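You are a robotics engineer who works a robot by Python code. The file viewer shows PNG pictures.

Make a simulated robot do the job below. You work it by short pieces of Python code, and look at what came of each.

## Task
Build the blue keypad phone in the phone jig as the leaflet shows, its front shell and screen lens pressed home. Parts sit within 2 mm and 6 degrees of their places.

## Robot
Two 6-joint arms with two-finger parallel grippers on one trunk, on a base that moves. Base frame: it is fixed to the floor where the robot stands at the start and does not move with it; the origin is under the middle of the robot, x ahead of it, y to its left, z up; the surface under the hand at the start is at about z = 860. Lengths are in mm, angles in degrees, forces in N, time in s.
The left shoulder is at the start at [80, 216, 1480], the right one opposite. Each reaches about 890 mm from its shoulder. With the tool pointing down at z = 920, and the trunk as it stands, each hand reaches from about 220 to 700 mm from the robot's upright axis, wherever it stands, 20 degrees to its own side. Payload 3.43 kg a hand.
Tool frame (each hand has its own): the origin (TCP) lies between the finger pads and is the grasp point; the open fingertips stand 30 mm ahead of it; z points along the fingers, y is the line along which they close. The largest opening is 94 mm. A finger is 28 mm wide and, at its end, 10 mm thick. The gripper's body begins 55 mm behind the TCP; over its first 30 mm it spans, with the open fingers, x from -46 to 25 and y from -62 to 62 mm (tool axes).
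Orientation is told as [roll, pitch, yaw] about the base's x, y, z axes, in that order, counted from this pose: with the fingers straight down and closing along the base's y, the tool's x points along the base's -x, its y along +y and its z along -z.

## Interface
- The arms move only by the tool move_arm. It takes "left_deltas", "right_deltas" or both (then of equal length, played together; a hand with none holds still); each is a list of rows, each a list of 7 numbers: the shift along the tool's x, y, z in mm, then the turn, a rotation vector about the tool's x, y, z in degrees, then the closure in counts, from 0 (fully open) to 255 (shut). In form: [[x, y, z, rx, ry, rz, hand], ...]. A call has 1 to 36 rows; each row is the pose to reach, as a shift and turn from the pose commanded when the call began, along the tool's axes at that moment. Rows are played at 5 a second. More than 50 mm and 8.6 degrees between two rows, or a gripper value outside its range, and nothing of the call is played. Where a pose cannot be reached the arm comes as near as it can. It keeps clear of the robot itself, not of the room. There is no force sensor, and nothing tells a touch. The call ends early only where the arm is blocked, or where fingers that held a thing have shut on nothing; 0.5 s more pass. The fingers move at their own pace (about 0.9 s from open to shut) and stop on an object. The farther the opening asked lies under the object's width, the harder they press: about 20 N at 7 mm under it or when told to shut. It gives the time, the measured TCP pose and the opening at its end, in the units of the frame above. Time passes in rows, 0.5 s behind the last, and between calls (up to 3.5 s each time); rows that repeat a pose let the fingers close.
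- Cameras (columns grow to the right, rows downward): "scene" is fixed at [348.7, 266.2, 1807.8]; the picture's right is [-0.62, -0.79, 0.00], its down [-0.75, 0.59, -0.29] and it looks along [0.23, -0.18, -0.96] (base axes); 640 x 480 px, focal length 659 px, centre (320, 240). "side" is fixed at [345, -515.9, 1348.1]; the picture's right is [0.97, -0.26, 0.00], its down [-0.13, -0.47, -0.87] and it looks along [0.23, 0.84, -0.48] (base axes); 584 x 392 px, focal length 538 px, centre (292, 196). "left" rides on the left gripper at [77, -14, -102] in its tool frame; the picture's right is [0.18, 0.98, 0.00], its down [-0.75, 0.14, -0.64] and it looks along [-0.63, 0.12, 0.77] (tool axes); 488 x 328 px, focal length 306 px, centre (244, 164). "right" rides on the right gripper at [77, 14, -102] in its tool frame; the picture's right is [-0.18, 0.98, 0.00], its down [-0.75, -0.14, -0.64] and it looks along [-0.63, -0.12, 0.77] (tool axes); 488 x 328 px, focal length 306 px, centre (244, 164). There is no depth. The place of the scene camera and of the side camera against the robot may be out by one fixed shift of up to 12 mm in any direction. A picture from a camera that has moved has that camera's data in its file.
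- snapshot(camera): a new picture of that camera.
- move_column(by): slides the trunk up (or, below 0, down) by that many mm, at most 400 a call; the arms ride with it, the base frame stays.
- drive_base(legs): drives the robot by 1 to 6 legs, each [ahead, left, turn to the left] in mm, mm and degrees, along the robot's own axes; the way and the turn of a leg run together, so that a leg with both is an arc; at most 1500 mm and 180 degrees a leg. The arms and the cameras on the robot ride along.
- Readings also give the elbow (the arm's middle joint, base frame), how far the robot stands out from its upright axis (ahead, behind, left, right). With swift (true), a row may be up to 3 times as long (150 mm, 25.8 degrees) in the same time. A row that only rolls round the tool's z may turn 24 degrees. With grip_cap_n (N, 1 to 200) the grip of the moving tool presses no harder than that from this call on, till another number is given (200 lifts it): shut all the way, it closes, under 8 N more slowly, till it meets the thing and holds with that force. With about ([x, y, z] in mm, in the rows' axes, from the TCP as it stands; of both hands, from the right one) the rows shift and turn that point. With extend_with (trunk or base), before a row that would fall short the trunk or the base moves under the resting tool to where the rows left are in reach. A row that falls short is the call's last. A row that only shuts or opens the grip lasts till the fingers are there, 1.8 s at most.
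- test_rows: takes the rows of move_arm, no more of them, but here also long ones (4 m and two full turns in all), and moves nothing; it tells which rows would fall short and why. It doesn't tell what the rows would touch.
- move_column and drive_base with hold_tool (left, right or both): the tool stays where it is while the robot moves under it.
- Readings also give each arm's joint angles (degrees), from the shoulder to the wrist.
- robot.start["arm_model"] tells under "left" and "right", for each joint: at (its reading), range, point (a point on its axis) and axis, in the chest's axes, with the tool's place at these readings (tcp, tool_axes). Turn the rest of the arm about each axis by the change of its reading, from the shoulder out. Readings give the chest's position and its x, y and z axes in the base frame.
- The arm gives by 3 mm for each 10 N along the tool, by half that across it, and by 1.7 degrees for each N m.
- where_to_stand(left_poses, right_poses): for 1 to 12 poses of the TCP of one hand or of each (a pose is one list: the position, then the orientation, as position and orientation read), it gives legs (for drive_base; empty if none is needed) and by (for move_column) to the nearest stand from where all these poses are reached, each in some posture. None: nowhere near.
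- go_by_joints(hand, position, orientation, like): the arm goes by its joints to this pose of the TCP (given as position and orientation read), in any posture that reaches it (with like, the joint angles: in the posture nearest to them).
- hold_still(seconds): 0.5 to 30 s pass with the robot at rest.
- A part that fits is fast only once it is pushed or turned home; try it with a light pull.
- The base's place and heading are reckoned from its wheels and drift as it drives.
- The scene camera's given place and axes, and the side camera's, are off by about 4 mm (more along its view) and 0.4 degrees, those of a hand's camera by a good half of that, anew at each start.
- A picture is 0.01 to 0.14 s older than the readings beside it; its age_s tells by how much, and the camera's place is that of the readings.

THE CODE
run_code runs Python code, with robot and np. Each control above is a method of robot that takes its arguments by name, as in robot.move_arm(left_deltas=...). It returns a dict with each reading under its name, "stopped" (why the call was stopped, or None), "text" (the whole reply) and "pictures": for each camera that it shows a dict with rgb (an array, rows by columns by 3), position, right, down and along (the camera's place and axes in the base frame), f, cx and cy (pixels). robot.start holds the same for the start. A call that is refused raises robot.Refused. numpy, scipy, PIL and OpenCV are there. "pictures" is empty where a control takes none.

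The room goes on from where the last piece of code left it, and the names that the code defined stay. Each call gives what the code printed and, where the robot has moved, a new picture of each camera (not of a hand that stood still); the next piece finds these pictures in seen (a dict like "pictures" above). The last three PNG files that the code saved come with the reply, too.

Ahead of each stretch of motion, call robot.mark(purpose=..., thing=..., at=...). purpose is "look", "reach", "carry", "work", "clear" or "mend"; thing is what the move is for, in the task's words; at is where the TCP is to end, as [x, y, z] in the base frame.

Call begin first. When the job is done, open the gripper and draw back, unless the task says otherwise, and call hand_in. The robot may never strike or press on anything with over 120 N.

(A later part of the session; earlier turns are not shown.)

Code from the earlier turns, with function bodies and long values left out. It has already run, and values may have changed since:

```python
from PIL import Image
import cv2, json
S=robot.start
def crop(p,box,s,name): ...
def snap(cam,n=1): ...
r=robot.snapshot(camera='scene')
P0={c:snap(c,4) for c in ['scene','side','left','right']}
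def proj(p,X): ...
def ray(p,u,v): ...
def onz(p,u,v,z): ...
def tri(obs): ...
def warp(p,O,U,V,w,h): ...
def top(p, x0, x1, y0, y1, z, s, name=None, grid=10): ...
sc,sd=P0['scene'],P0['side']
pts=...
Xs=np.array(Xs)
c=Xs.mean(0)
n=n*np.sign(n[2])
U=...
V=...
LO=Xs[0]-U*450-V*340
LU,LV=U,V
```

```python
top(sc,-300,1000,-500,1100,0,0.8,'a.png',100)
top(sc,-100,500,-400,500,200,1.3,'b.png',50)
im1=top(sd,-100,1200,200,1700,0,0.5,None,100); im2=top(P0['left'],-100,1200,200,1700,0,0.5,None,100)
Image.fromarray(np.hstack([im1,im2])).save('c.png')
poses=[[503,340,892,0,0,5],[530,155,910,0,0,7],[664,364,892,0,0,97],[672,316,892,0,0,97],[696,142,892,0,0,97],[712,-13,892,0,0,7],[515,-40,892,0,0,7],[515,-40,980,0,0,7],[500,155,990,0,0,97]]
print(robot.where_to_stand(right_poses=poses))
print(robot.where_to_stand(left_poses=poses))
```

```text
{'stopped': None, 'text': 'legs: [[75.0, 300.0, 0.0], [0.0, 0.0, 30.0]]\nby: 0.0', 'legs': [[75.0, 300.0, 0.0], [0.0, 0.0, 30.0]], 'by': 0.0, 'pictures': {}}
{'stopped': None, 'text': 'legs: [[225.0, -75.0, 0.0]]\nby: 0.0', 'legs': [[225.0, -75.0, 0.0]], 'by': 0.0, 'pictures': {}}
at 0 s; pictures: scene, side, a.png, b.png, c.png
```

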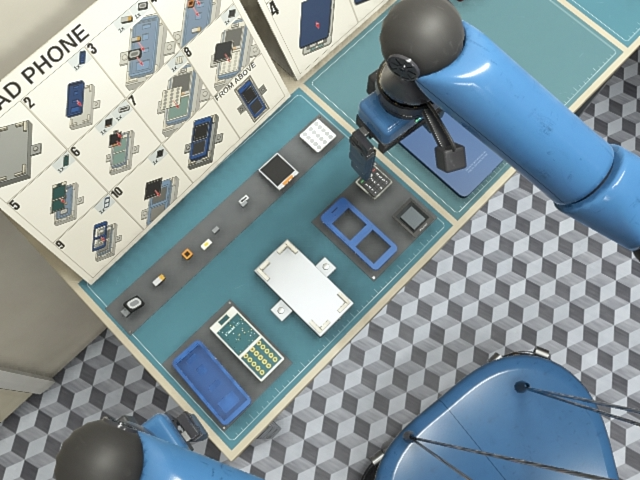

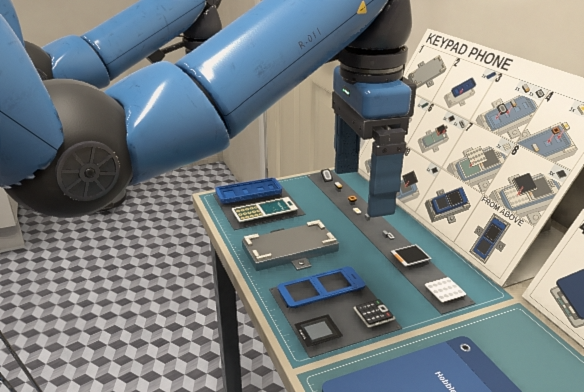

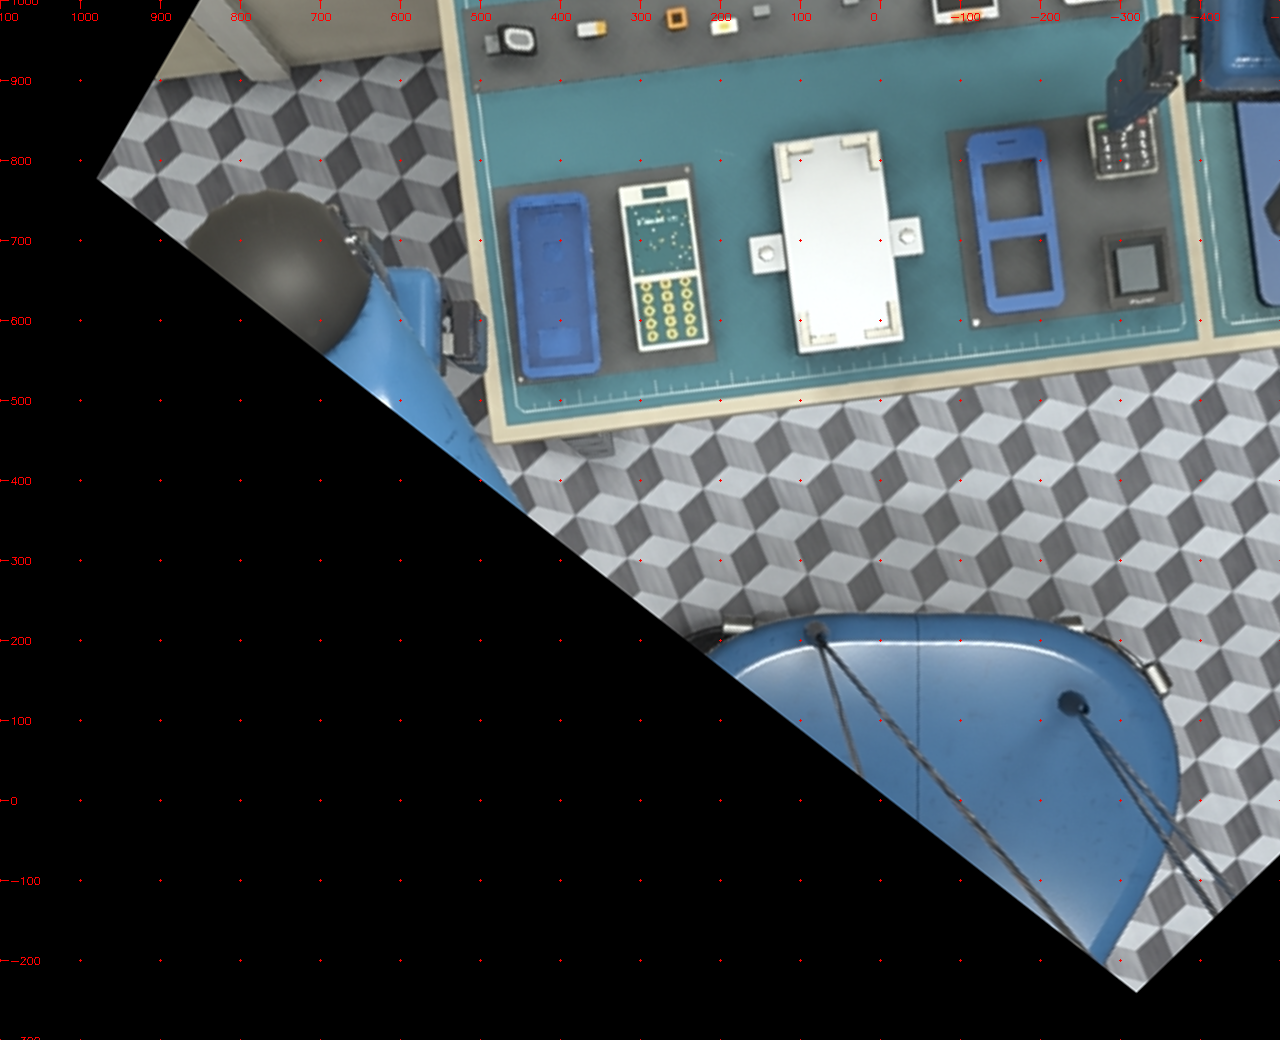

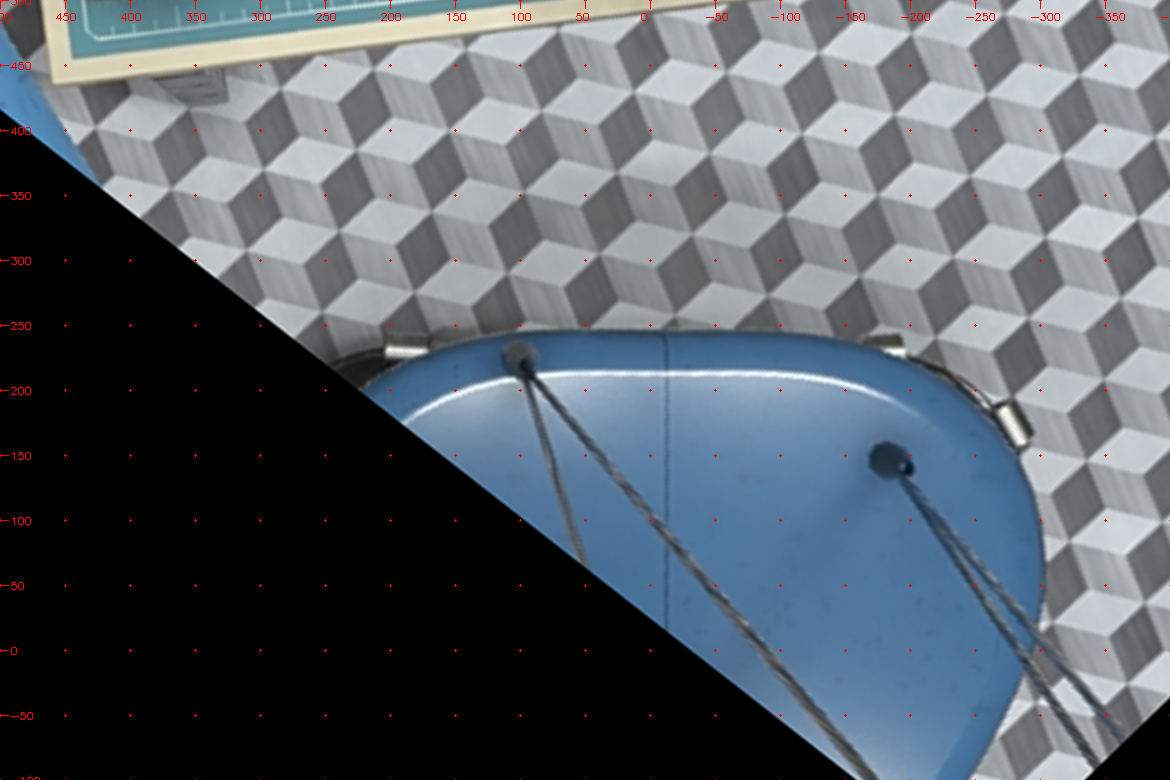

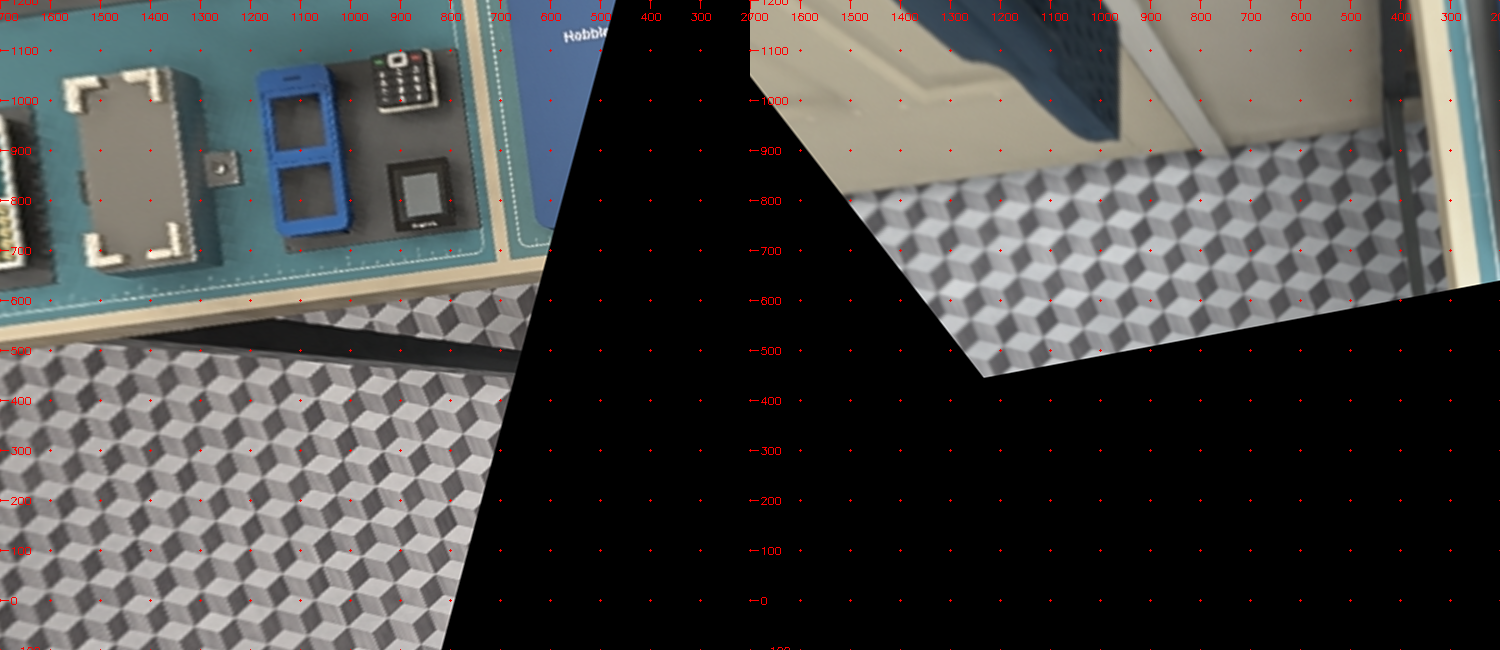

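```python
from scipy.spatial.transform import Rotation as Rot, Slerp
a=robot.snapshot(camera='right')['pictures']['right'];b=robot.snapshot(camera='right')['pictures']['right']
print(np.std(a['rgb'].astype(float)-b['rgb']),a['position'],b['position'])
P0={c:snap(c,8) for c in ['scene','side','left','right']}
robot.mark(purpose='reach',thing='back shell',at=[658,339,1080])
r=robot.drive_base(legs=[[117,283,7]])
print(r['text'])
```

```text
1.163274573935682 [ 485.6   -4.2 1182.5] [ 485.6   -4.2 1182.5]
t: 2.6
left_position: [490.1, 772.9, 998.6]
left_orientation: [-0.1, 0.1, 6.9]
left_opening: 94.2
left_joint angles: [30.4, 11.5, 0.0, 98.4, 0.0, -109.9, -30.4]
left_elbow: [239.8, 581.0, 1131.3]
right_position: [660.6, 343.1, 1080.1]
right_orientation: [0.0, 0.1, 6.8]
right_opening: 93.8
right_joint angles: [-22.3, 30.6, 0.0, 84.2, 0.0, -114.7, 22.3]
right_elbow: [395.6, 194.2, 1182.9]
trunk travel left (down, up): [-811.0, 29.0]
robot x, y, heading: [100.5, 290.7, 6.9]
stands out: [613.0, 405.0, 492.0, 359.0]
chest position: [102.1, 294.9, 1480.6]
chest axes: [[0.9928, 0.1201, -0.0009], [-0.1201, 0.9928, -0.0015], [0.0008, 0.0016, 1.0]]
at 3 s; pictures: scene, right, left, side
```

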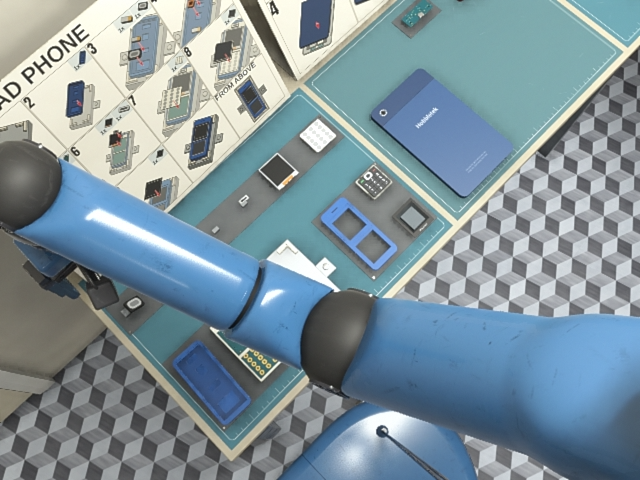

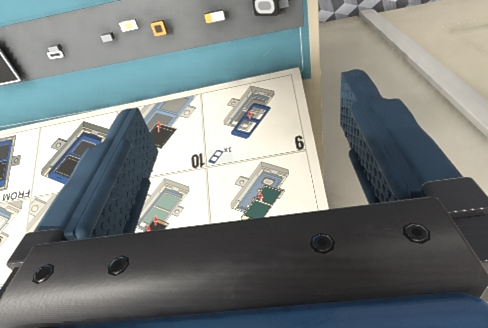

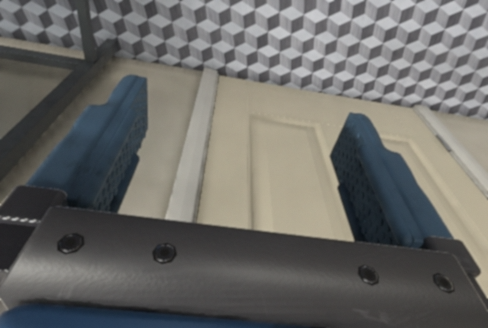

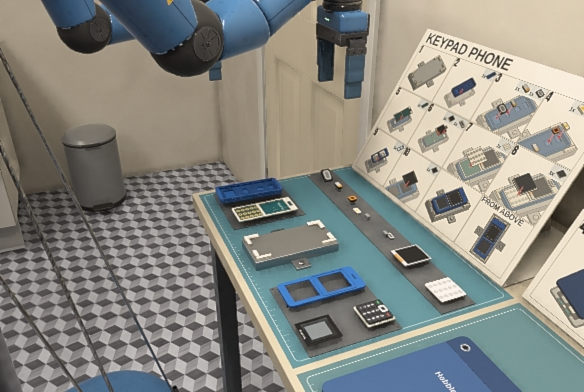

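```python
R0=np.diag([-1.,1,-1])
def Rrpy(r,p,y): return Rot.from_euler('xyz',[r,p,y],degrees=True).as_matrix()@R0
def rpy(R): return Rot.from_matrix(R@R0.T).as_euler('xyz',degrees=True)
CMD={'p':np.array([660.6,343.1,1080.1]),'R':Rrpy(0,0,6.9),'g':0.}
LOG=[];IM={}
last=r
def grab(name,n=4,fixed=True):
    p=snap('right',n);p['cam']='right';p['cp']=CMD['p'].copy();p['cR']=CMD['R'].copy()
    p['mp']=np.array(last['right_position']);p['mo']=np.array(last['right_orientation']);p['open']=last['right_opening'];p['j']=last['right_joint angles']
    IM[name]=p
    if fixed:
        for c in ['scene','side']:
            q=snap(c,3);q['cam']=c;q['cp']=CMD['p'].copy();q['cR']=CMD['R'].copy();q['open']=p['open'];IM[name+'_'+c]=q
    return p
for c in P0: P0[c]['cam']=c
IM['s_scene']=P0['scene'];IM['s_side']=P0['side']
p=grab('d0')
for q,tp,o in [(P0['right'],[560.7,-19.1,1080.0],[0,-.1,0]),(p,p['mp'],p['mo'])]:
    R=Rrpy(*o);print(R.T@(q['position']-tp),R.T@q['right'],R.T@q['down'],R.T@q['along'])
crop(p,(0,0,330,230),4.4,'a.png')
crop(IM['d0_side'],(300,150,440,280),9,'b.png')
Image.fromarray(warp(IM['d0_side'],LO,LU/3.2,LV/3.2,1470,1120)).save('c.png')
```

```text
[  74.92098946   14.9        -102.63091804] [-1.82898674e-01  9.83100000e-01  9.19219644e-04] [-0.75521883 -0.1399     -0.64038287] [-0.62946037 -0.1179      0.76809978]
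[  75.59803867   16.14347987 -102.46821267] [-0.1818071   0.98329059  0.00138269] [-0.75271358 -0.13822954 -0.64371471] [-0.63278354 -0.11819727  0.76529675]
at 3 s; pictures: a.png, b.png, c.png
```

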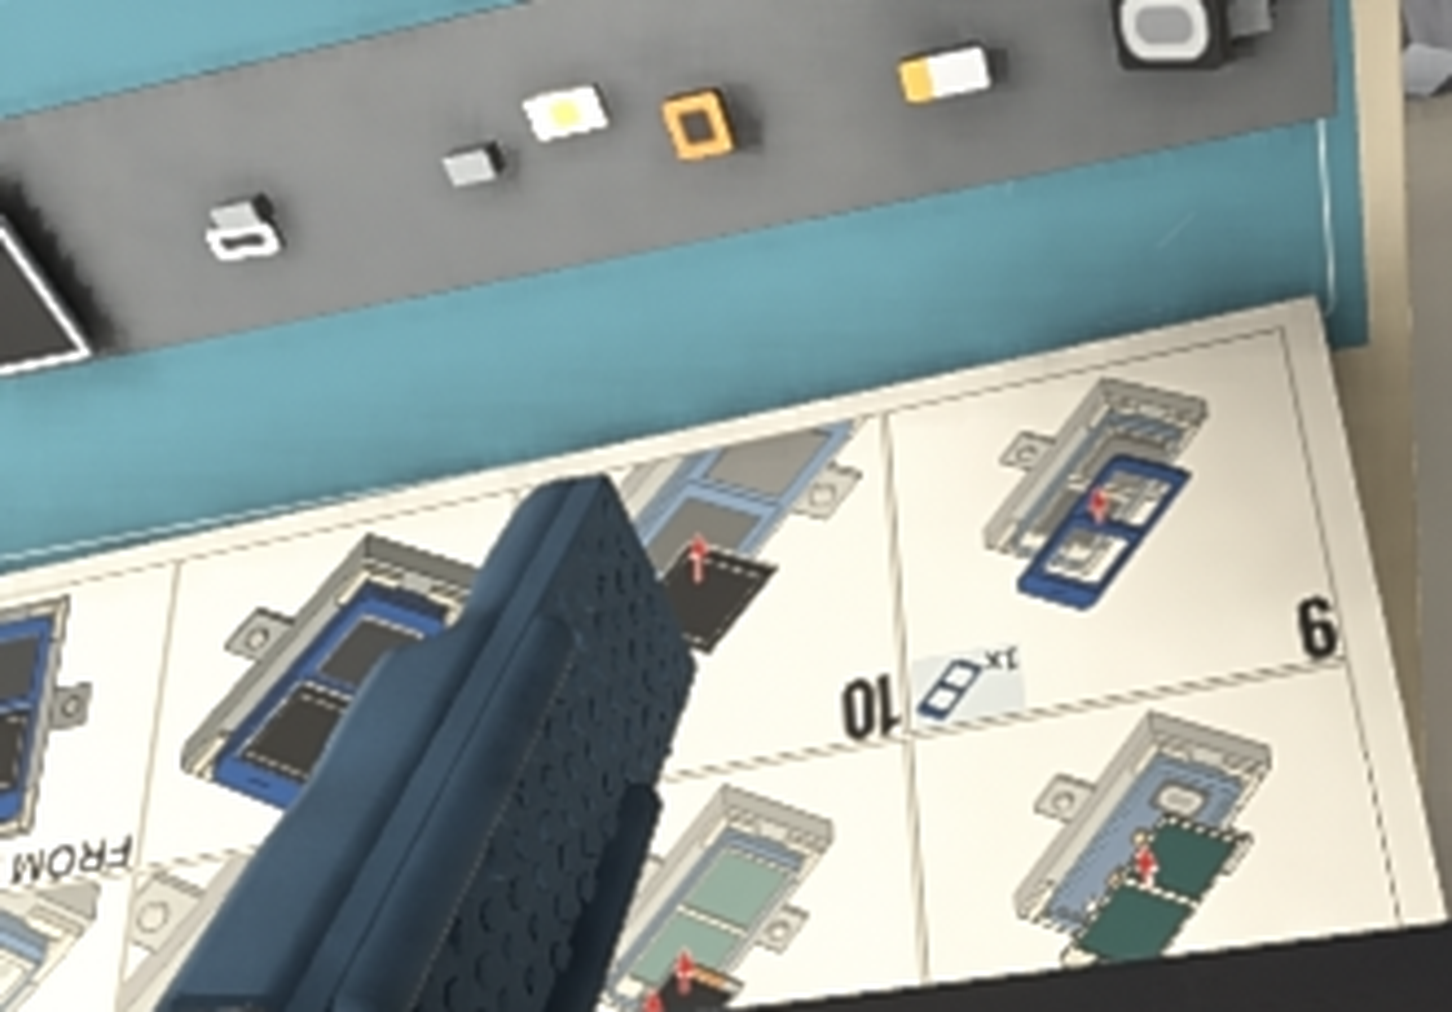

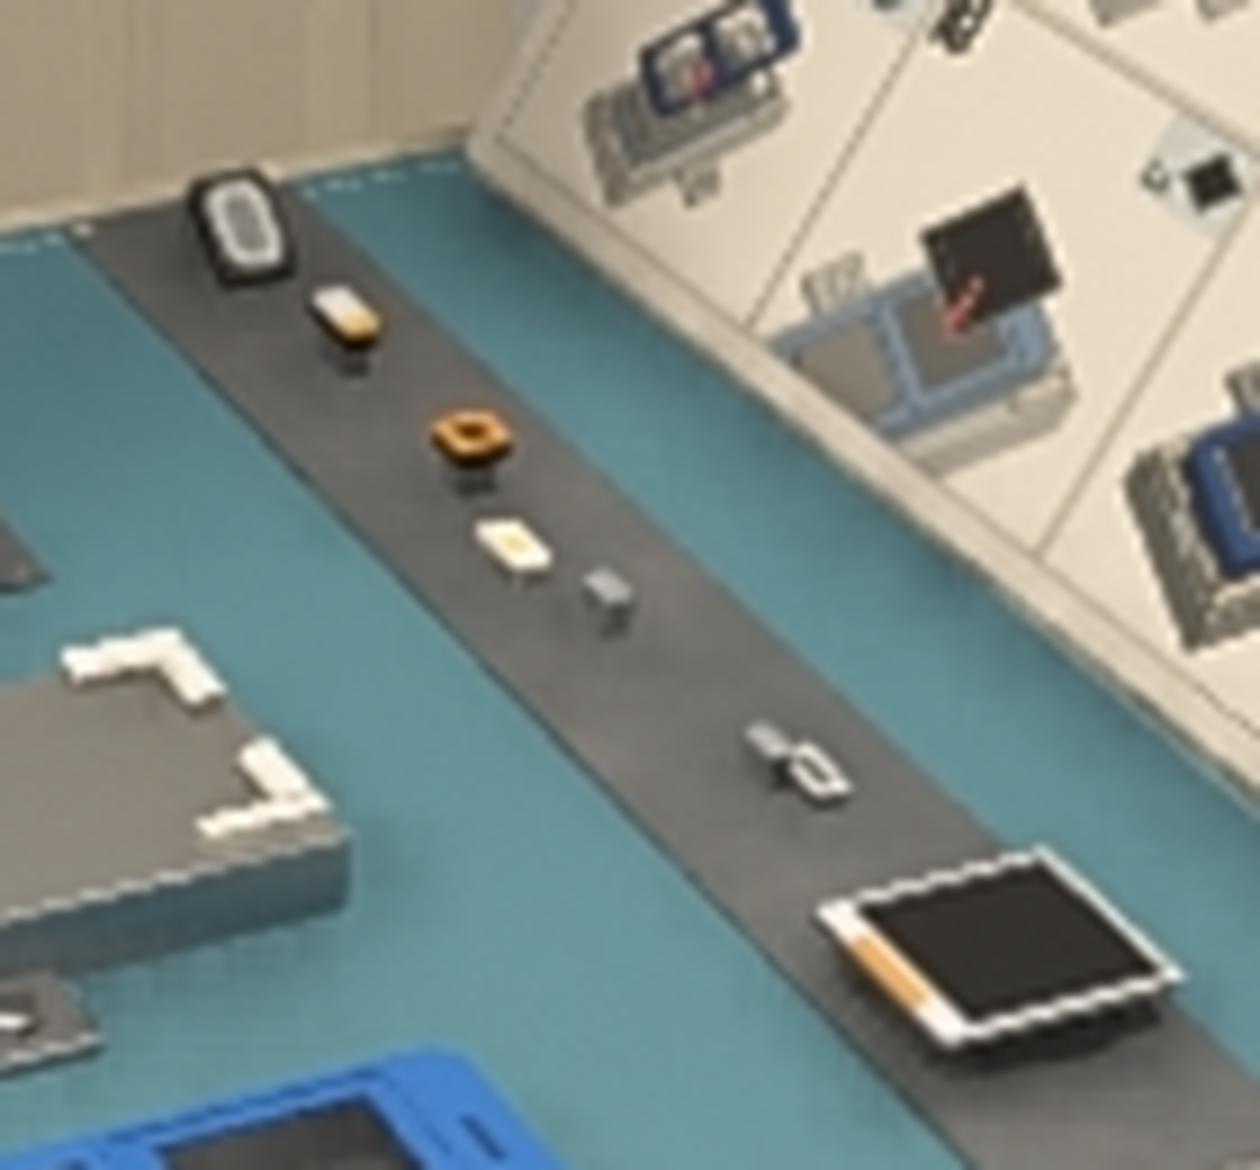

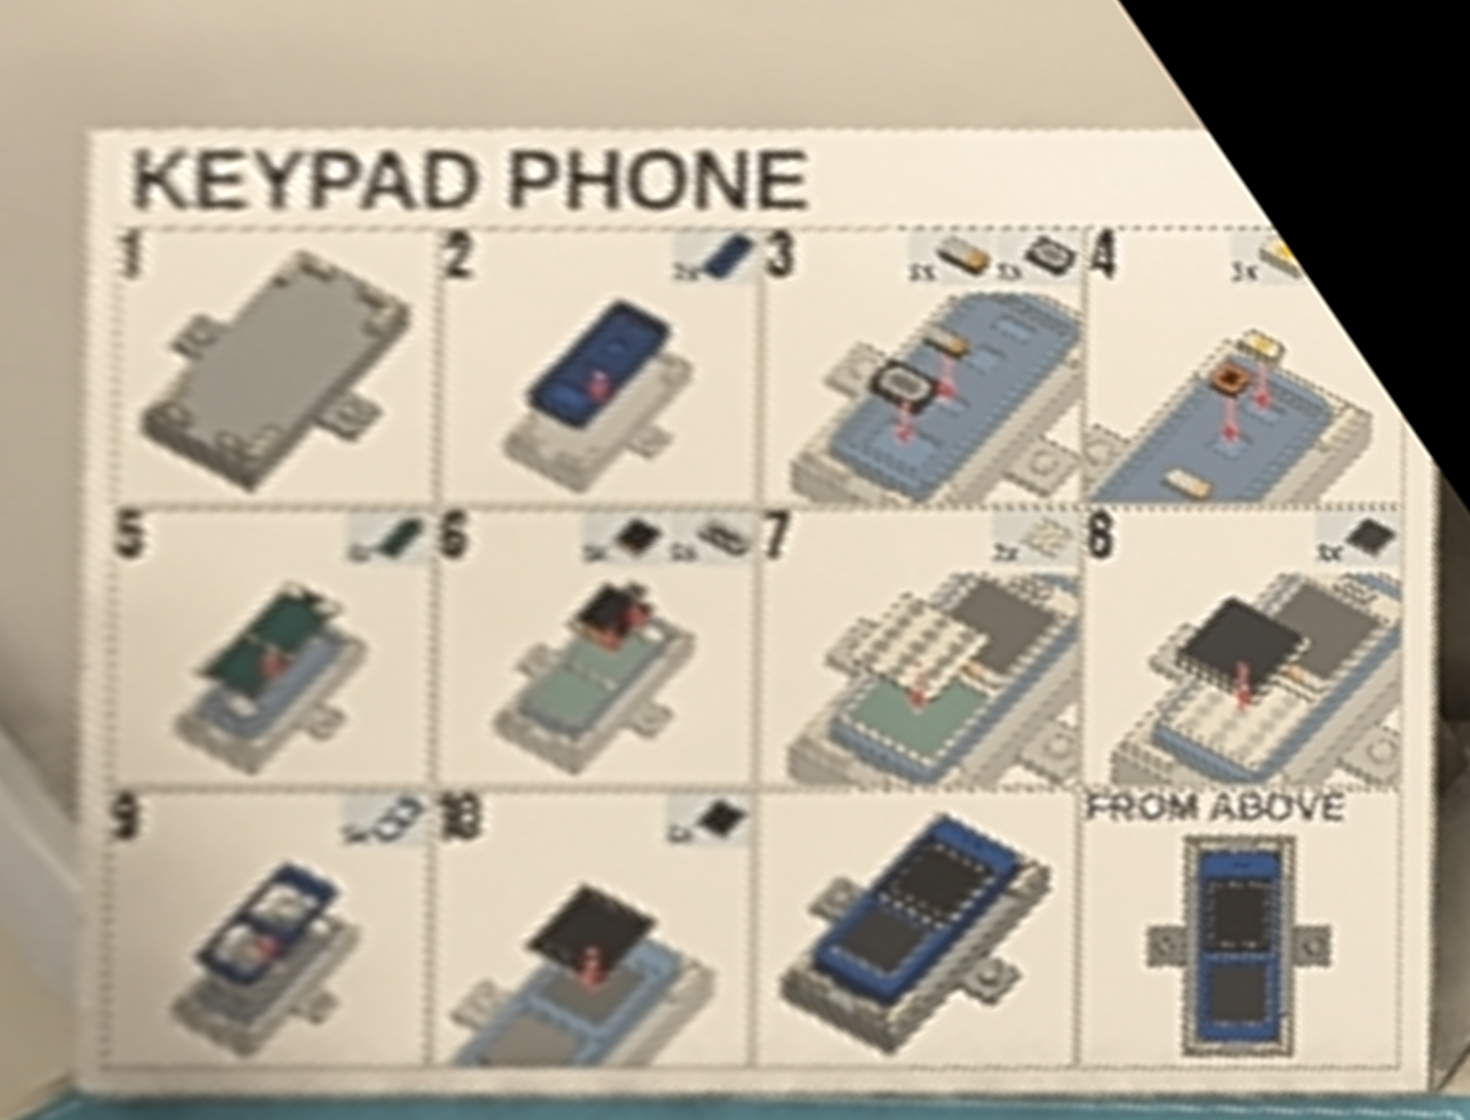

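```python
def g_of(w): return float(np.clip(255*(1-w/94.),0,255))
def plan(wps,v=150.,w=38.,minrows=2,blend=0.):
    # wps: list of (pos, rpy or None, opening or None); smooth path through them
    Ps=[CMD['p']];Rs=[CMD['R']];Gs=[CMD['g']]
    for pos,o,op in wps:
        Ps.append(np.array(pos,float) if pos is not None else Ps[-1])
        Rs.append(Rs[-1] if o is None else (o if np.shape(o)==(3,3) else Rrpy(*o)))
        Gs.append(Gs[-1] if op is None else g_of(op))
    T=[0.]
    for i in range(1,len(Ps)):
        ang=np.degrees(Rot.from_matrix(Rs[i-1].T@Rs[i]).magnitude())
        T.append(T[-1]+max(np.linalg.norm(Ps[i]-Ps[i-1])/v,ang/w,1e-3))
    T=np.array(T);tot=T[-1];ta=min(0.5,tot)
    n=max(minrows,int(np.ceil((tot+ta)/0.2)))
    tt=np.linspace(0,tot+ta,400);vel=np.minimum(1,np.minimum(tt,tot+ta-tt)/ta);s=np.concatenate([[0],np.cumsum((vel[1:]+vel[:-1])/2)]);s*=tot/s[-1]
    ss=np.minimum(np.interp(np.arange(1,n+1)/n*(tot+ta),tt,s),tot)
    sl=Slerp(T,Rot.from_matrix(Rs));Ps=np.array(Ps)
    at=lambda x:np.array([np.interp(x,T,Ps[:,k]) for k in range(3)])
    out=[]
    for x in ss:
        b=min(blend/v,x,tot-x)
        pos=np.mean([at(x+d) for d in np.linspace(-b,b,9)],0)
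        out.append((pos,sl(x).as_matrix(),np.interp(x,T,Gs)))
    return out
def rows_of(pl):
    return [[*map(float,CMD['R'].T@(p-CMD['p'])),*map(float,np.degrees(Rot.from_matrix(CMD['R'].T@R).as_rotvec())),float(g)] for p,R,g in pl]
def play(pl,**kw):
    global last
    r=robot.move_arm(right_deltas=rows_of(pl),**kw);last=r
    CMD['p'],CMD['R'],CMD['g']=pl[-1][0].copy(),pl[-1][1].copy(),pl[-1][2]
    LOG.append((CMD['p'].copy(),CMD['R'].copy(),r))
    print('t',r['t'],'cmd',CMD['p'].round(2),rpy(CMD['R']).round(2),'read',r['right_position'],r['right_orientation'],'open',r['right_opening'],'j',r['right_joint angles'],'trunk',r['trunk travel left (down, up)'][1],'STOP' if r['stopped'] else '',r['stopped'] or '')
    if r['stopped']: print(r['text']); raise RuntimeError('stopped')
    return r
def go(wps,v=150.,w=38.,minrows=2,blend=0.,**kw): return play(plan(wps,v,w,minrows,blend),**kw)
def test(wps,**kw): print(robot.test_rows(right_deltas=rows_of(plan(wps,**kw)))['text'])
test([([560,338,1020],[0,0,6],None),([470,336,965],[0,0,5],None),([490,338,893],[0,0,5],None)])
robot.mark(purpose='reach',thing='back shell',at=[470,336,965])
go([([560,339,1020],[0,0,6],None)]);grab('a1')
go([([470,336,965],[0,0,5],None)]);grab('a2')
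crop(IM['a1'],(0,0,488,250),3,'a.png');crop(IM['a2'],(0,0,488,250),3,'b.png')
def chk(k):
    p=IM[k];R=p['cR'];print(k,(R.T@(p['position']-p['cp'])).round(2),(R.T@p['right']).round(4),(R.T@p['along']).round(4),(p['mp']-p['cp']).round(2))
for k in ['d0','a1','a2']:chk(k)
```

```text
every row is in reach
t 4.3 cmd [ 560.  339. 1020.] [0. 0. 6.] read [559.2, 337.2, 1019.9] [-0.1, -0.2, 5.7] open 93.8 j [-28.4, 14.2, 0.0, 98.6, -0.2, -112.6, 29.4] trunk 29.0  
t 6.4 cmd [470. 336. 965.] [0. 0. 5.] read [468.8, 335.0, 965.1] [-0.1, -0.2, 4.7] open 93.8 j [-36.5, 1.2, 0.0, 104.9, -0.2, -106.1, 38.5] trunk 29.0  
d0 [  75.39   16.28 -102.6 ] [-0.1835  0.983   0.0017] [-0.6312 -0.1193  0.7664] [0. 0. 0.]
a1 [  76.4    13.56 -103.8 ] [-1.858e-01  9.826e-01 -6.000e-04] [-0.6339 -0.1194  0.7642] [-0.8 -1.8 -0.1]
a2 [  77.51   13.61 -103.7 ] [-0.1857  0.9826  0.0017] [-0.6322 -0.1209  0.7653] [-1.2 -1.   0.1]
at 6 s; pictures: scene, right, side, a.png, b.png
```

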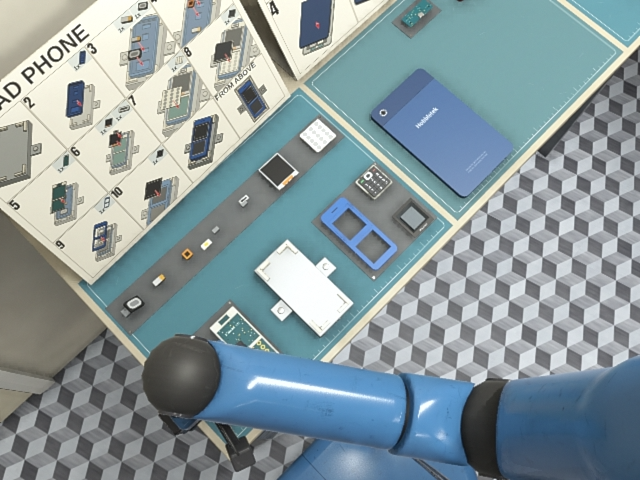

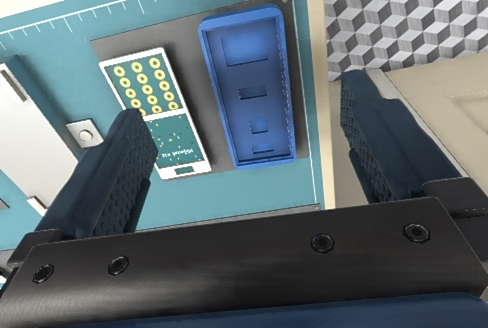

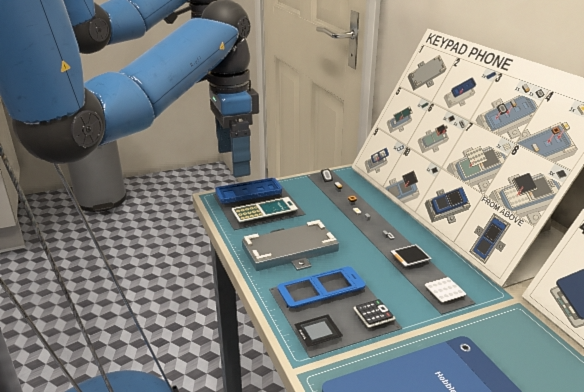

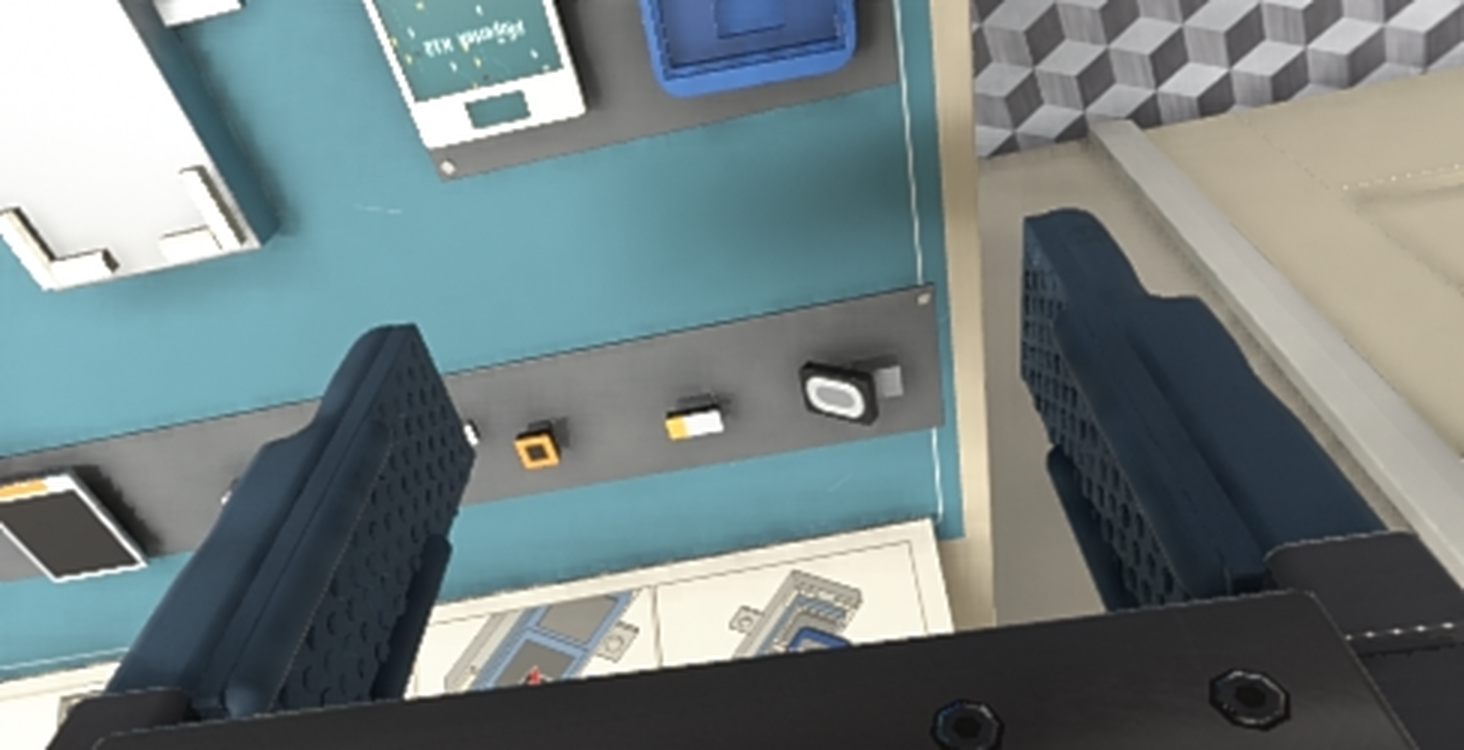

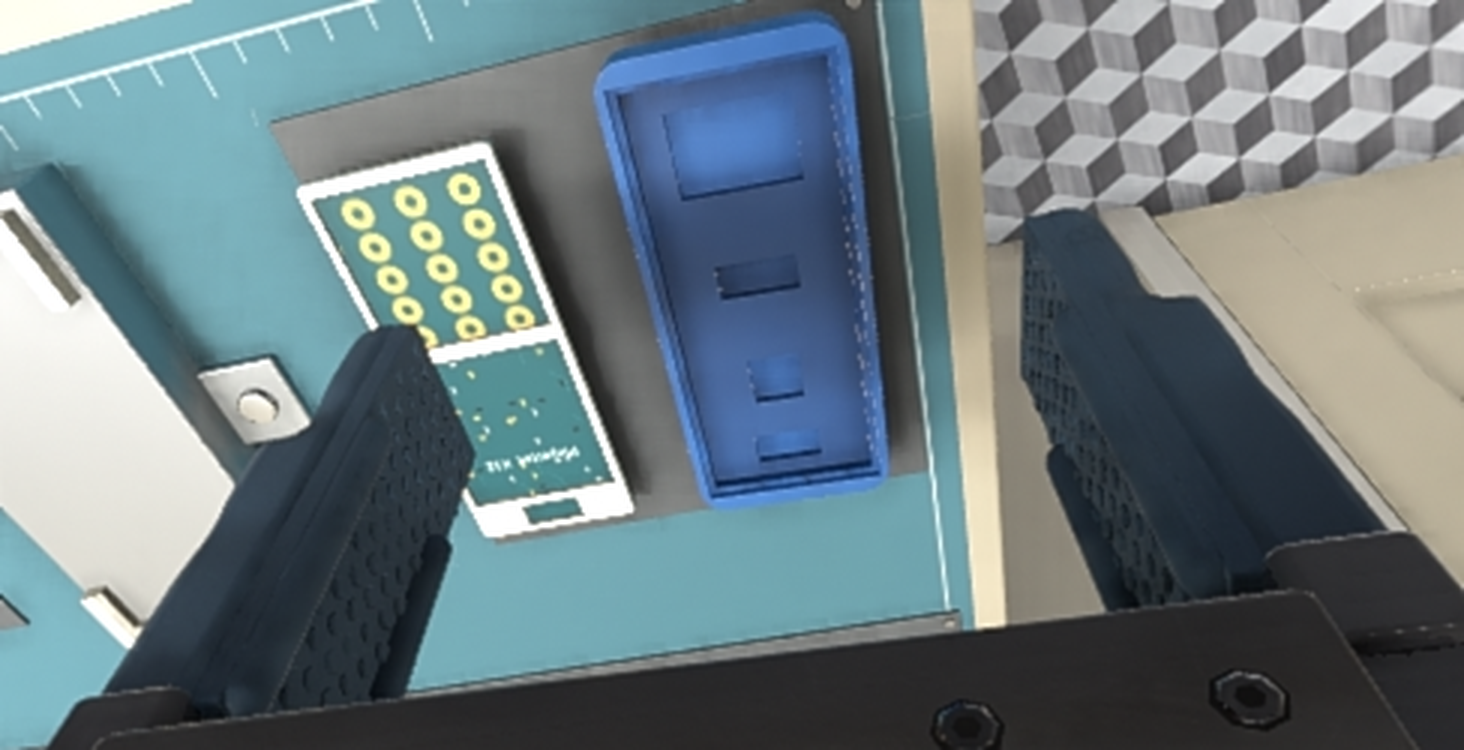

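```python
from PIL import ImageDraw
Rc0=np.array([[-.1829,.9831,0],[-.7541,-.1400,-.6417],[-.6308,-.1179,.767]]).T
u_,_,v_=np.linalg.svd(Rc0);Rc0=u_@v_;tc0=np.array([77.,14,-102])
def mkcam(pos,R,p): return dict(position=pos,right=R[:,0],down=R[:,1],along=R[:,2],f=p['f'],cx=p['cx'],cy=p['cy'],rgb=p['rgb'])
def show(p,box,s,name=None,lines=(),pts=(),gamma=1.,ticks=10):
    a=p['rgb']
    if gamma!=1: a=(255*(a/255.)**gamma).astype(np.uint8)
    im=Image.fromarray(a).crop(box);im=im.resize((int(im.width*s),int(im.height*s)),Image.BICUBIC);d=ImageDraw.Draw(im)
    o=np.array(box[:2])
    for L in lines:
        col=(255,0,0)
        if isinstance(L,tuple): L,col=L
        uv=(proj(p,L)-o)*s;d.line([tuple(x) for x in uv],fill=col)
    for q in pts:
        x,y=(np.array(q)-o)*s;d.ellipse([x-1,y-1,x+1,y+1],fill=(0,255,0))
    if ticks:
        for u in range(int(np.ceil(box[0]/ticks)*ticks),box[2],ticks): d.line([((u-o[0])*s,0),((u-o[0])*s,6)],fill=(255,0,255));d.text(((u-o[0])*s-8,7),str(u),fill=(255,0,255))
        for v in range(int(np.ceil(box[1]/ticks)*ticks),box[3],ticks): d.line([(0,(v-o[1])*s),(6,(v-o[1])*s)],fill=(255,0,255));d.text((8,(v-o[1])*s-5),str(v),fill=(255,0,255))
    if name: im.save(name)
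    return np.array(im)
def hcat(ims,name):
    h=max(i.shape[0] for i in ims)
    Image.fromarray(np.hstack([np.pad(i,((0,h-i.shape[0]),(0,4),(0,0))) for i in ims])).save(name)
ct=mkcam(tc0,Rc0,IM['a1'])
def fl(s,o=94): return [np.array([[14,s*o/2,-30],[14,s*o/2,30],[-14,s*o/2,30],[-14,s*o/2,-30]]),np.array([[14,s*o/2,30],[14,s*(o/2+10),30],[14,s*(o/2+10),10]])]
hcat([show(ct,(70,90,180,230),7,None,fl(-1),gamma=.6),show(ct,(320,55,430,205),7,None,fl(1),gamma=.6)],'a.png')
top(IM['a2'],410,650,150,410,860,5,'b.png',20)
top(IM['a1'],520,740,80,420,860,4,'c.png',20)
```

```text
at 6 s; pictures: a.png, b.png, c.png
```

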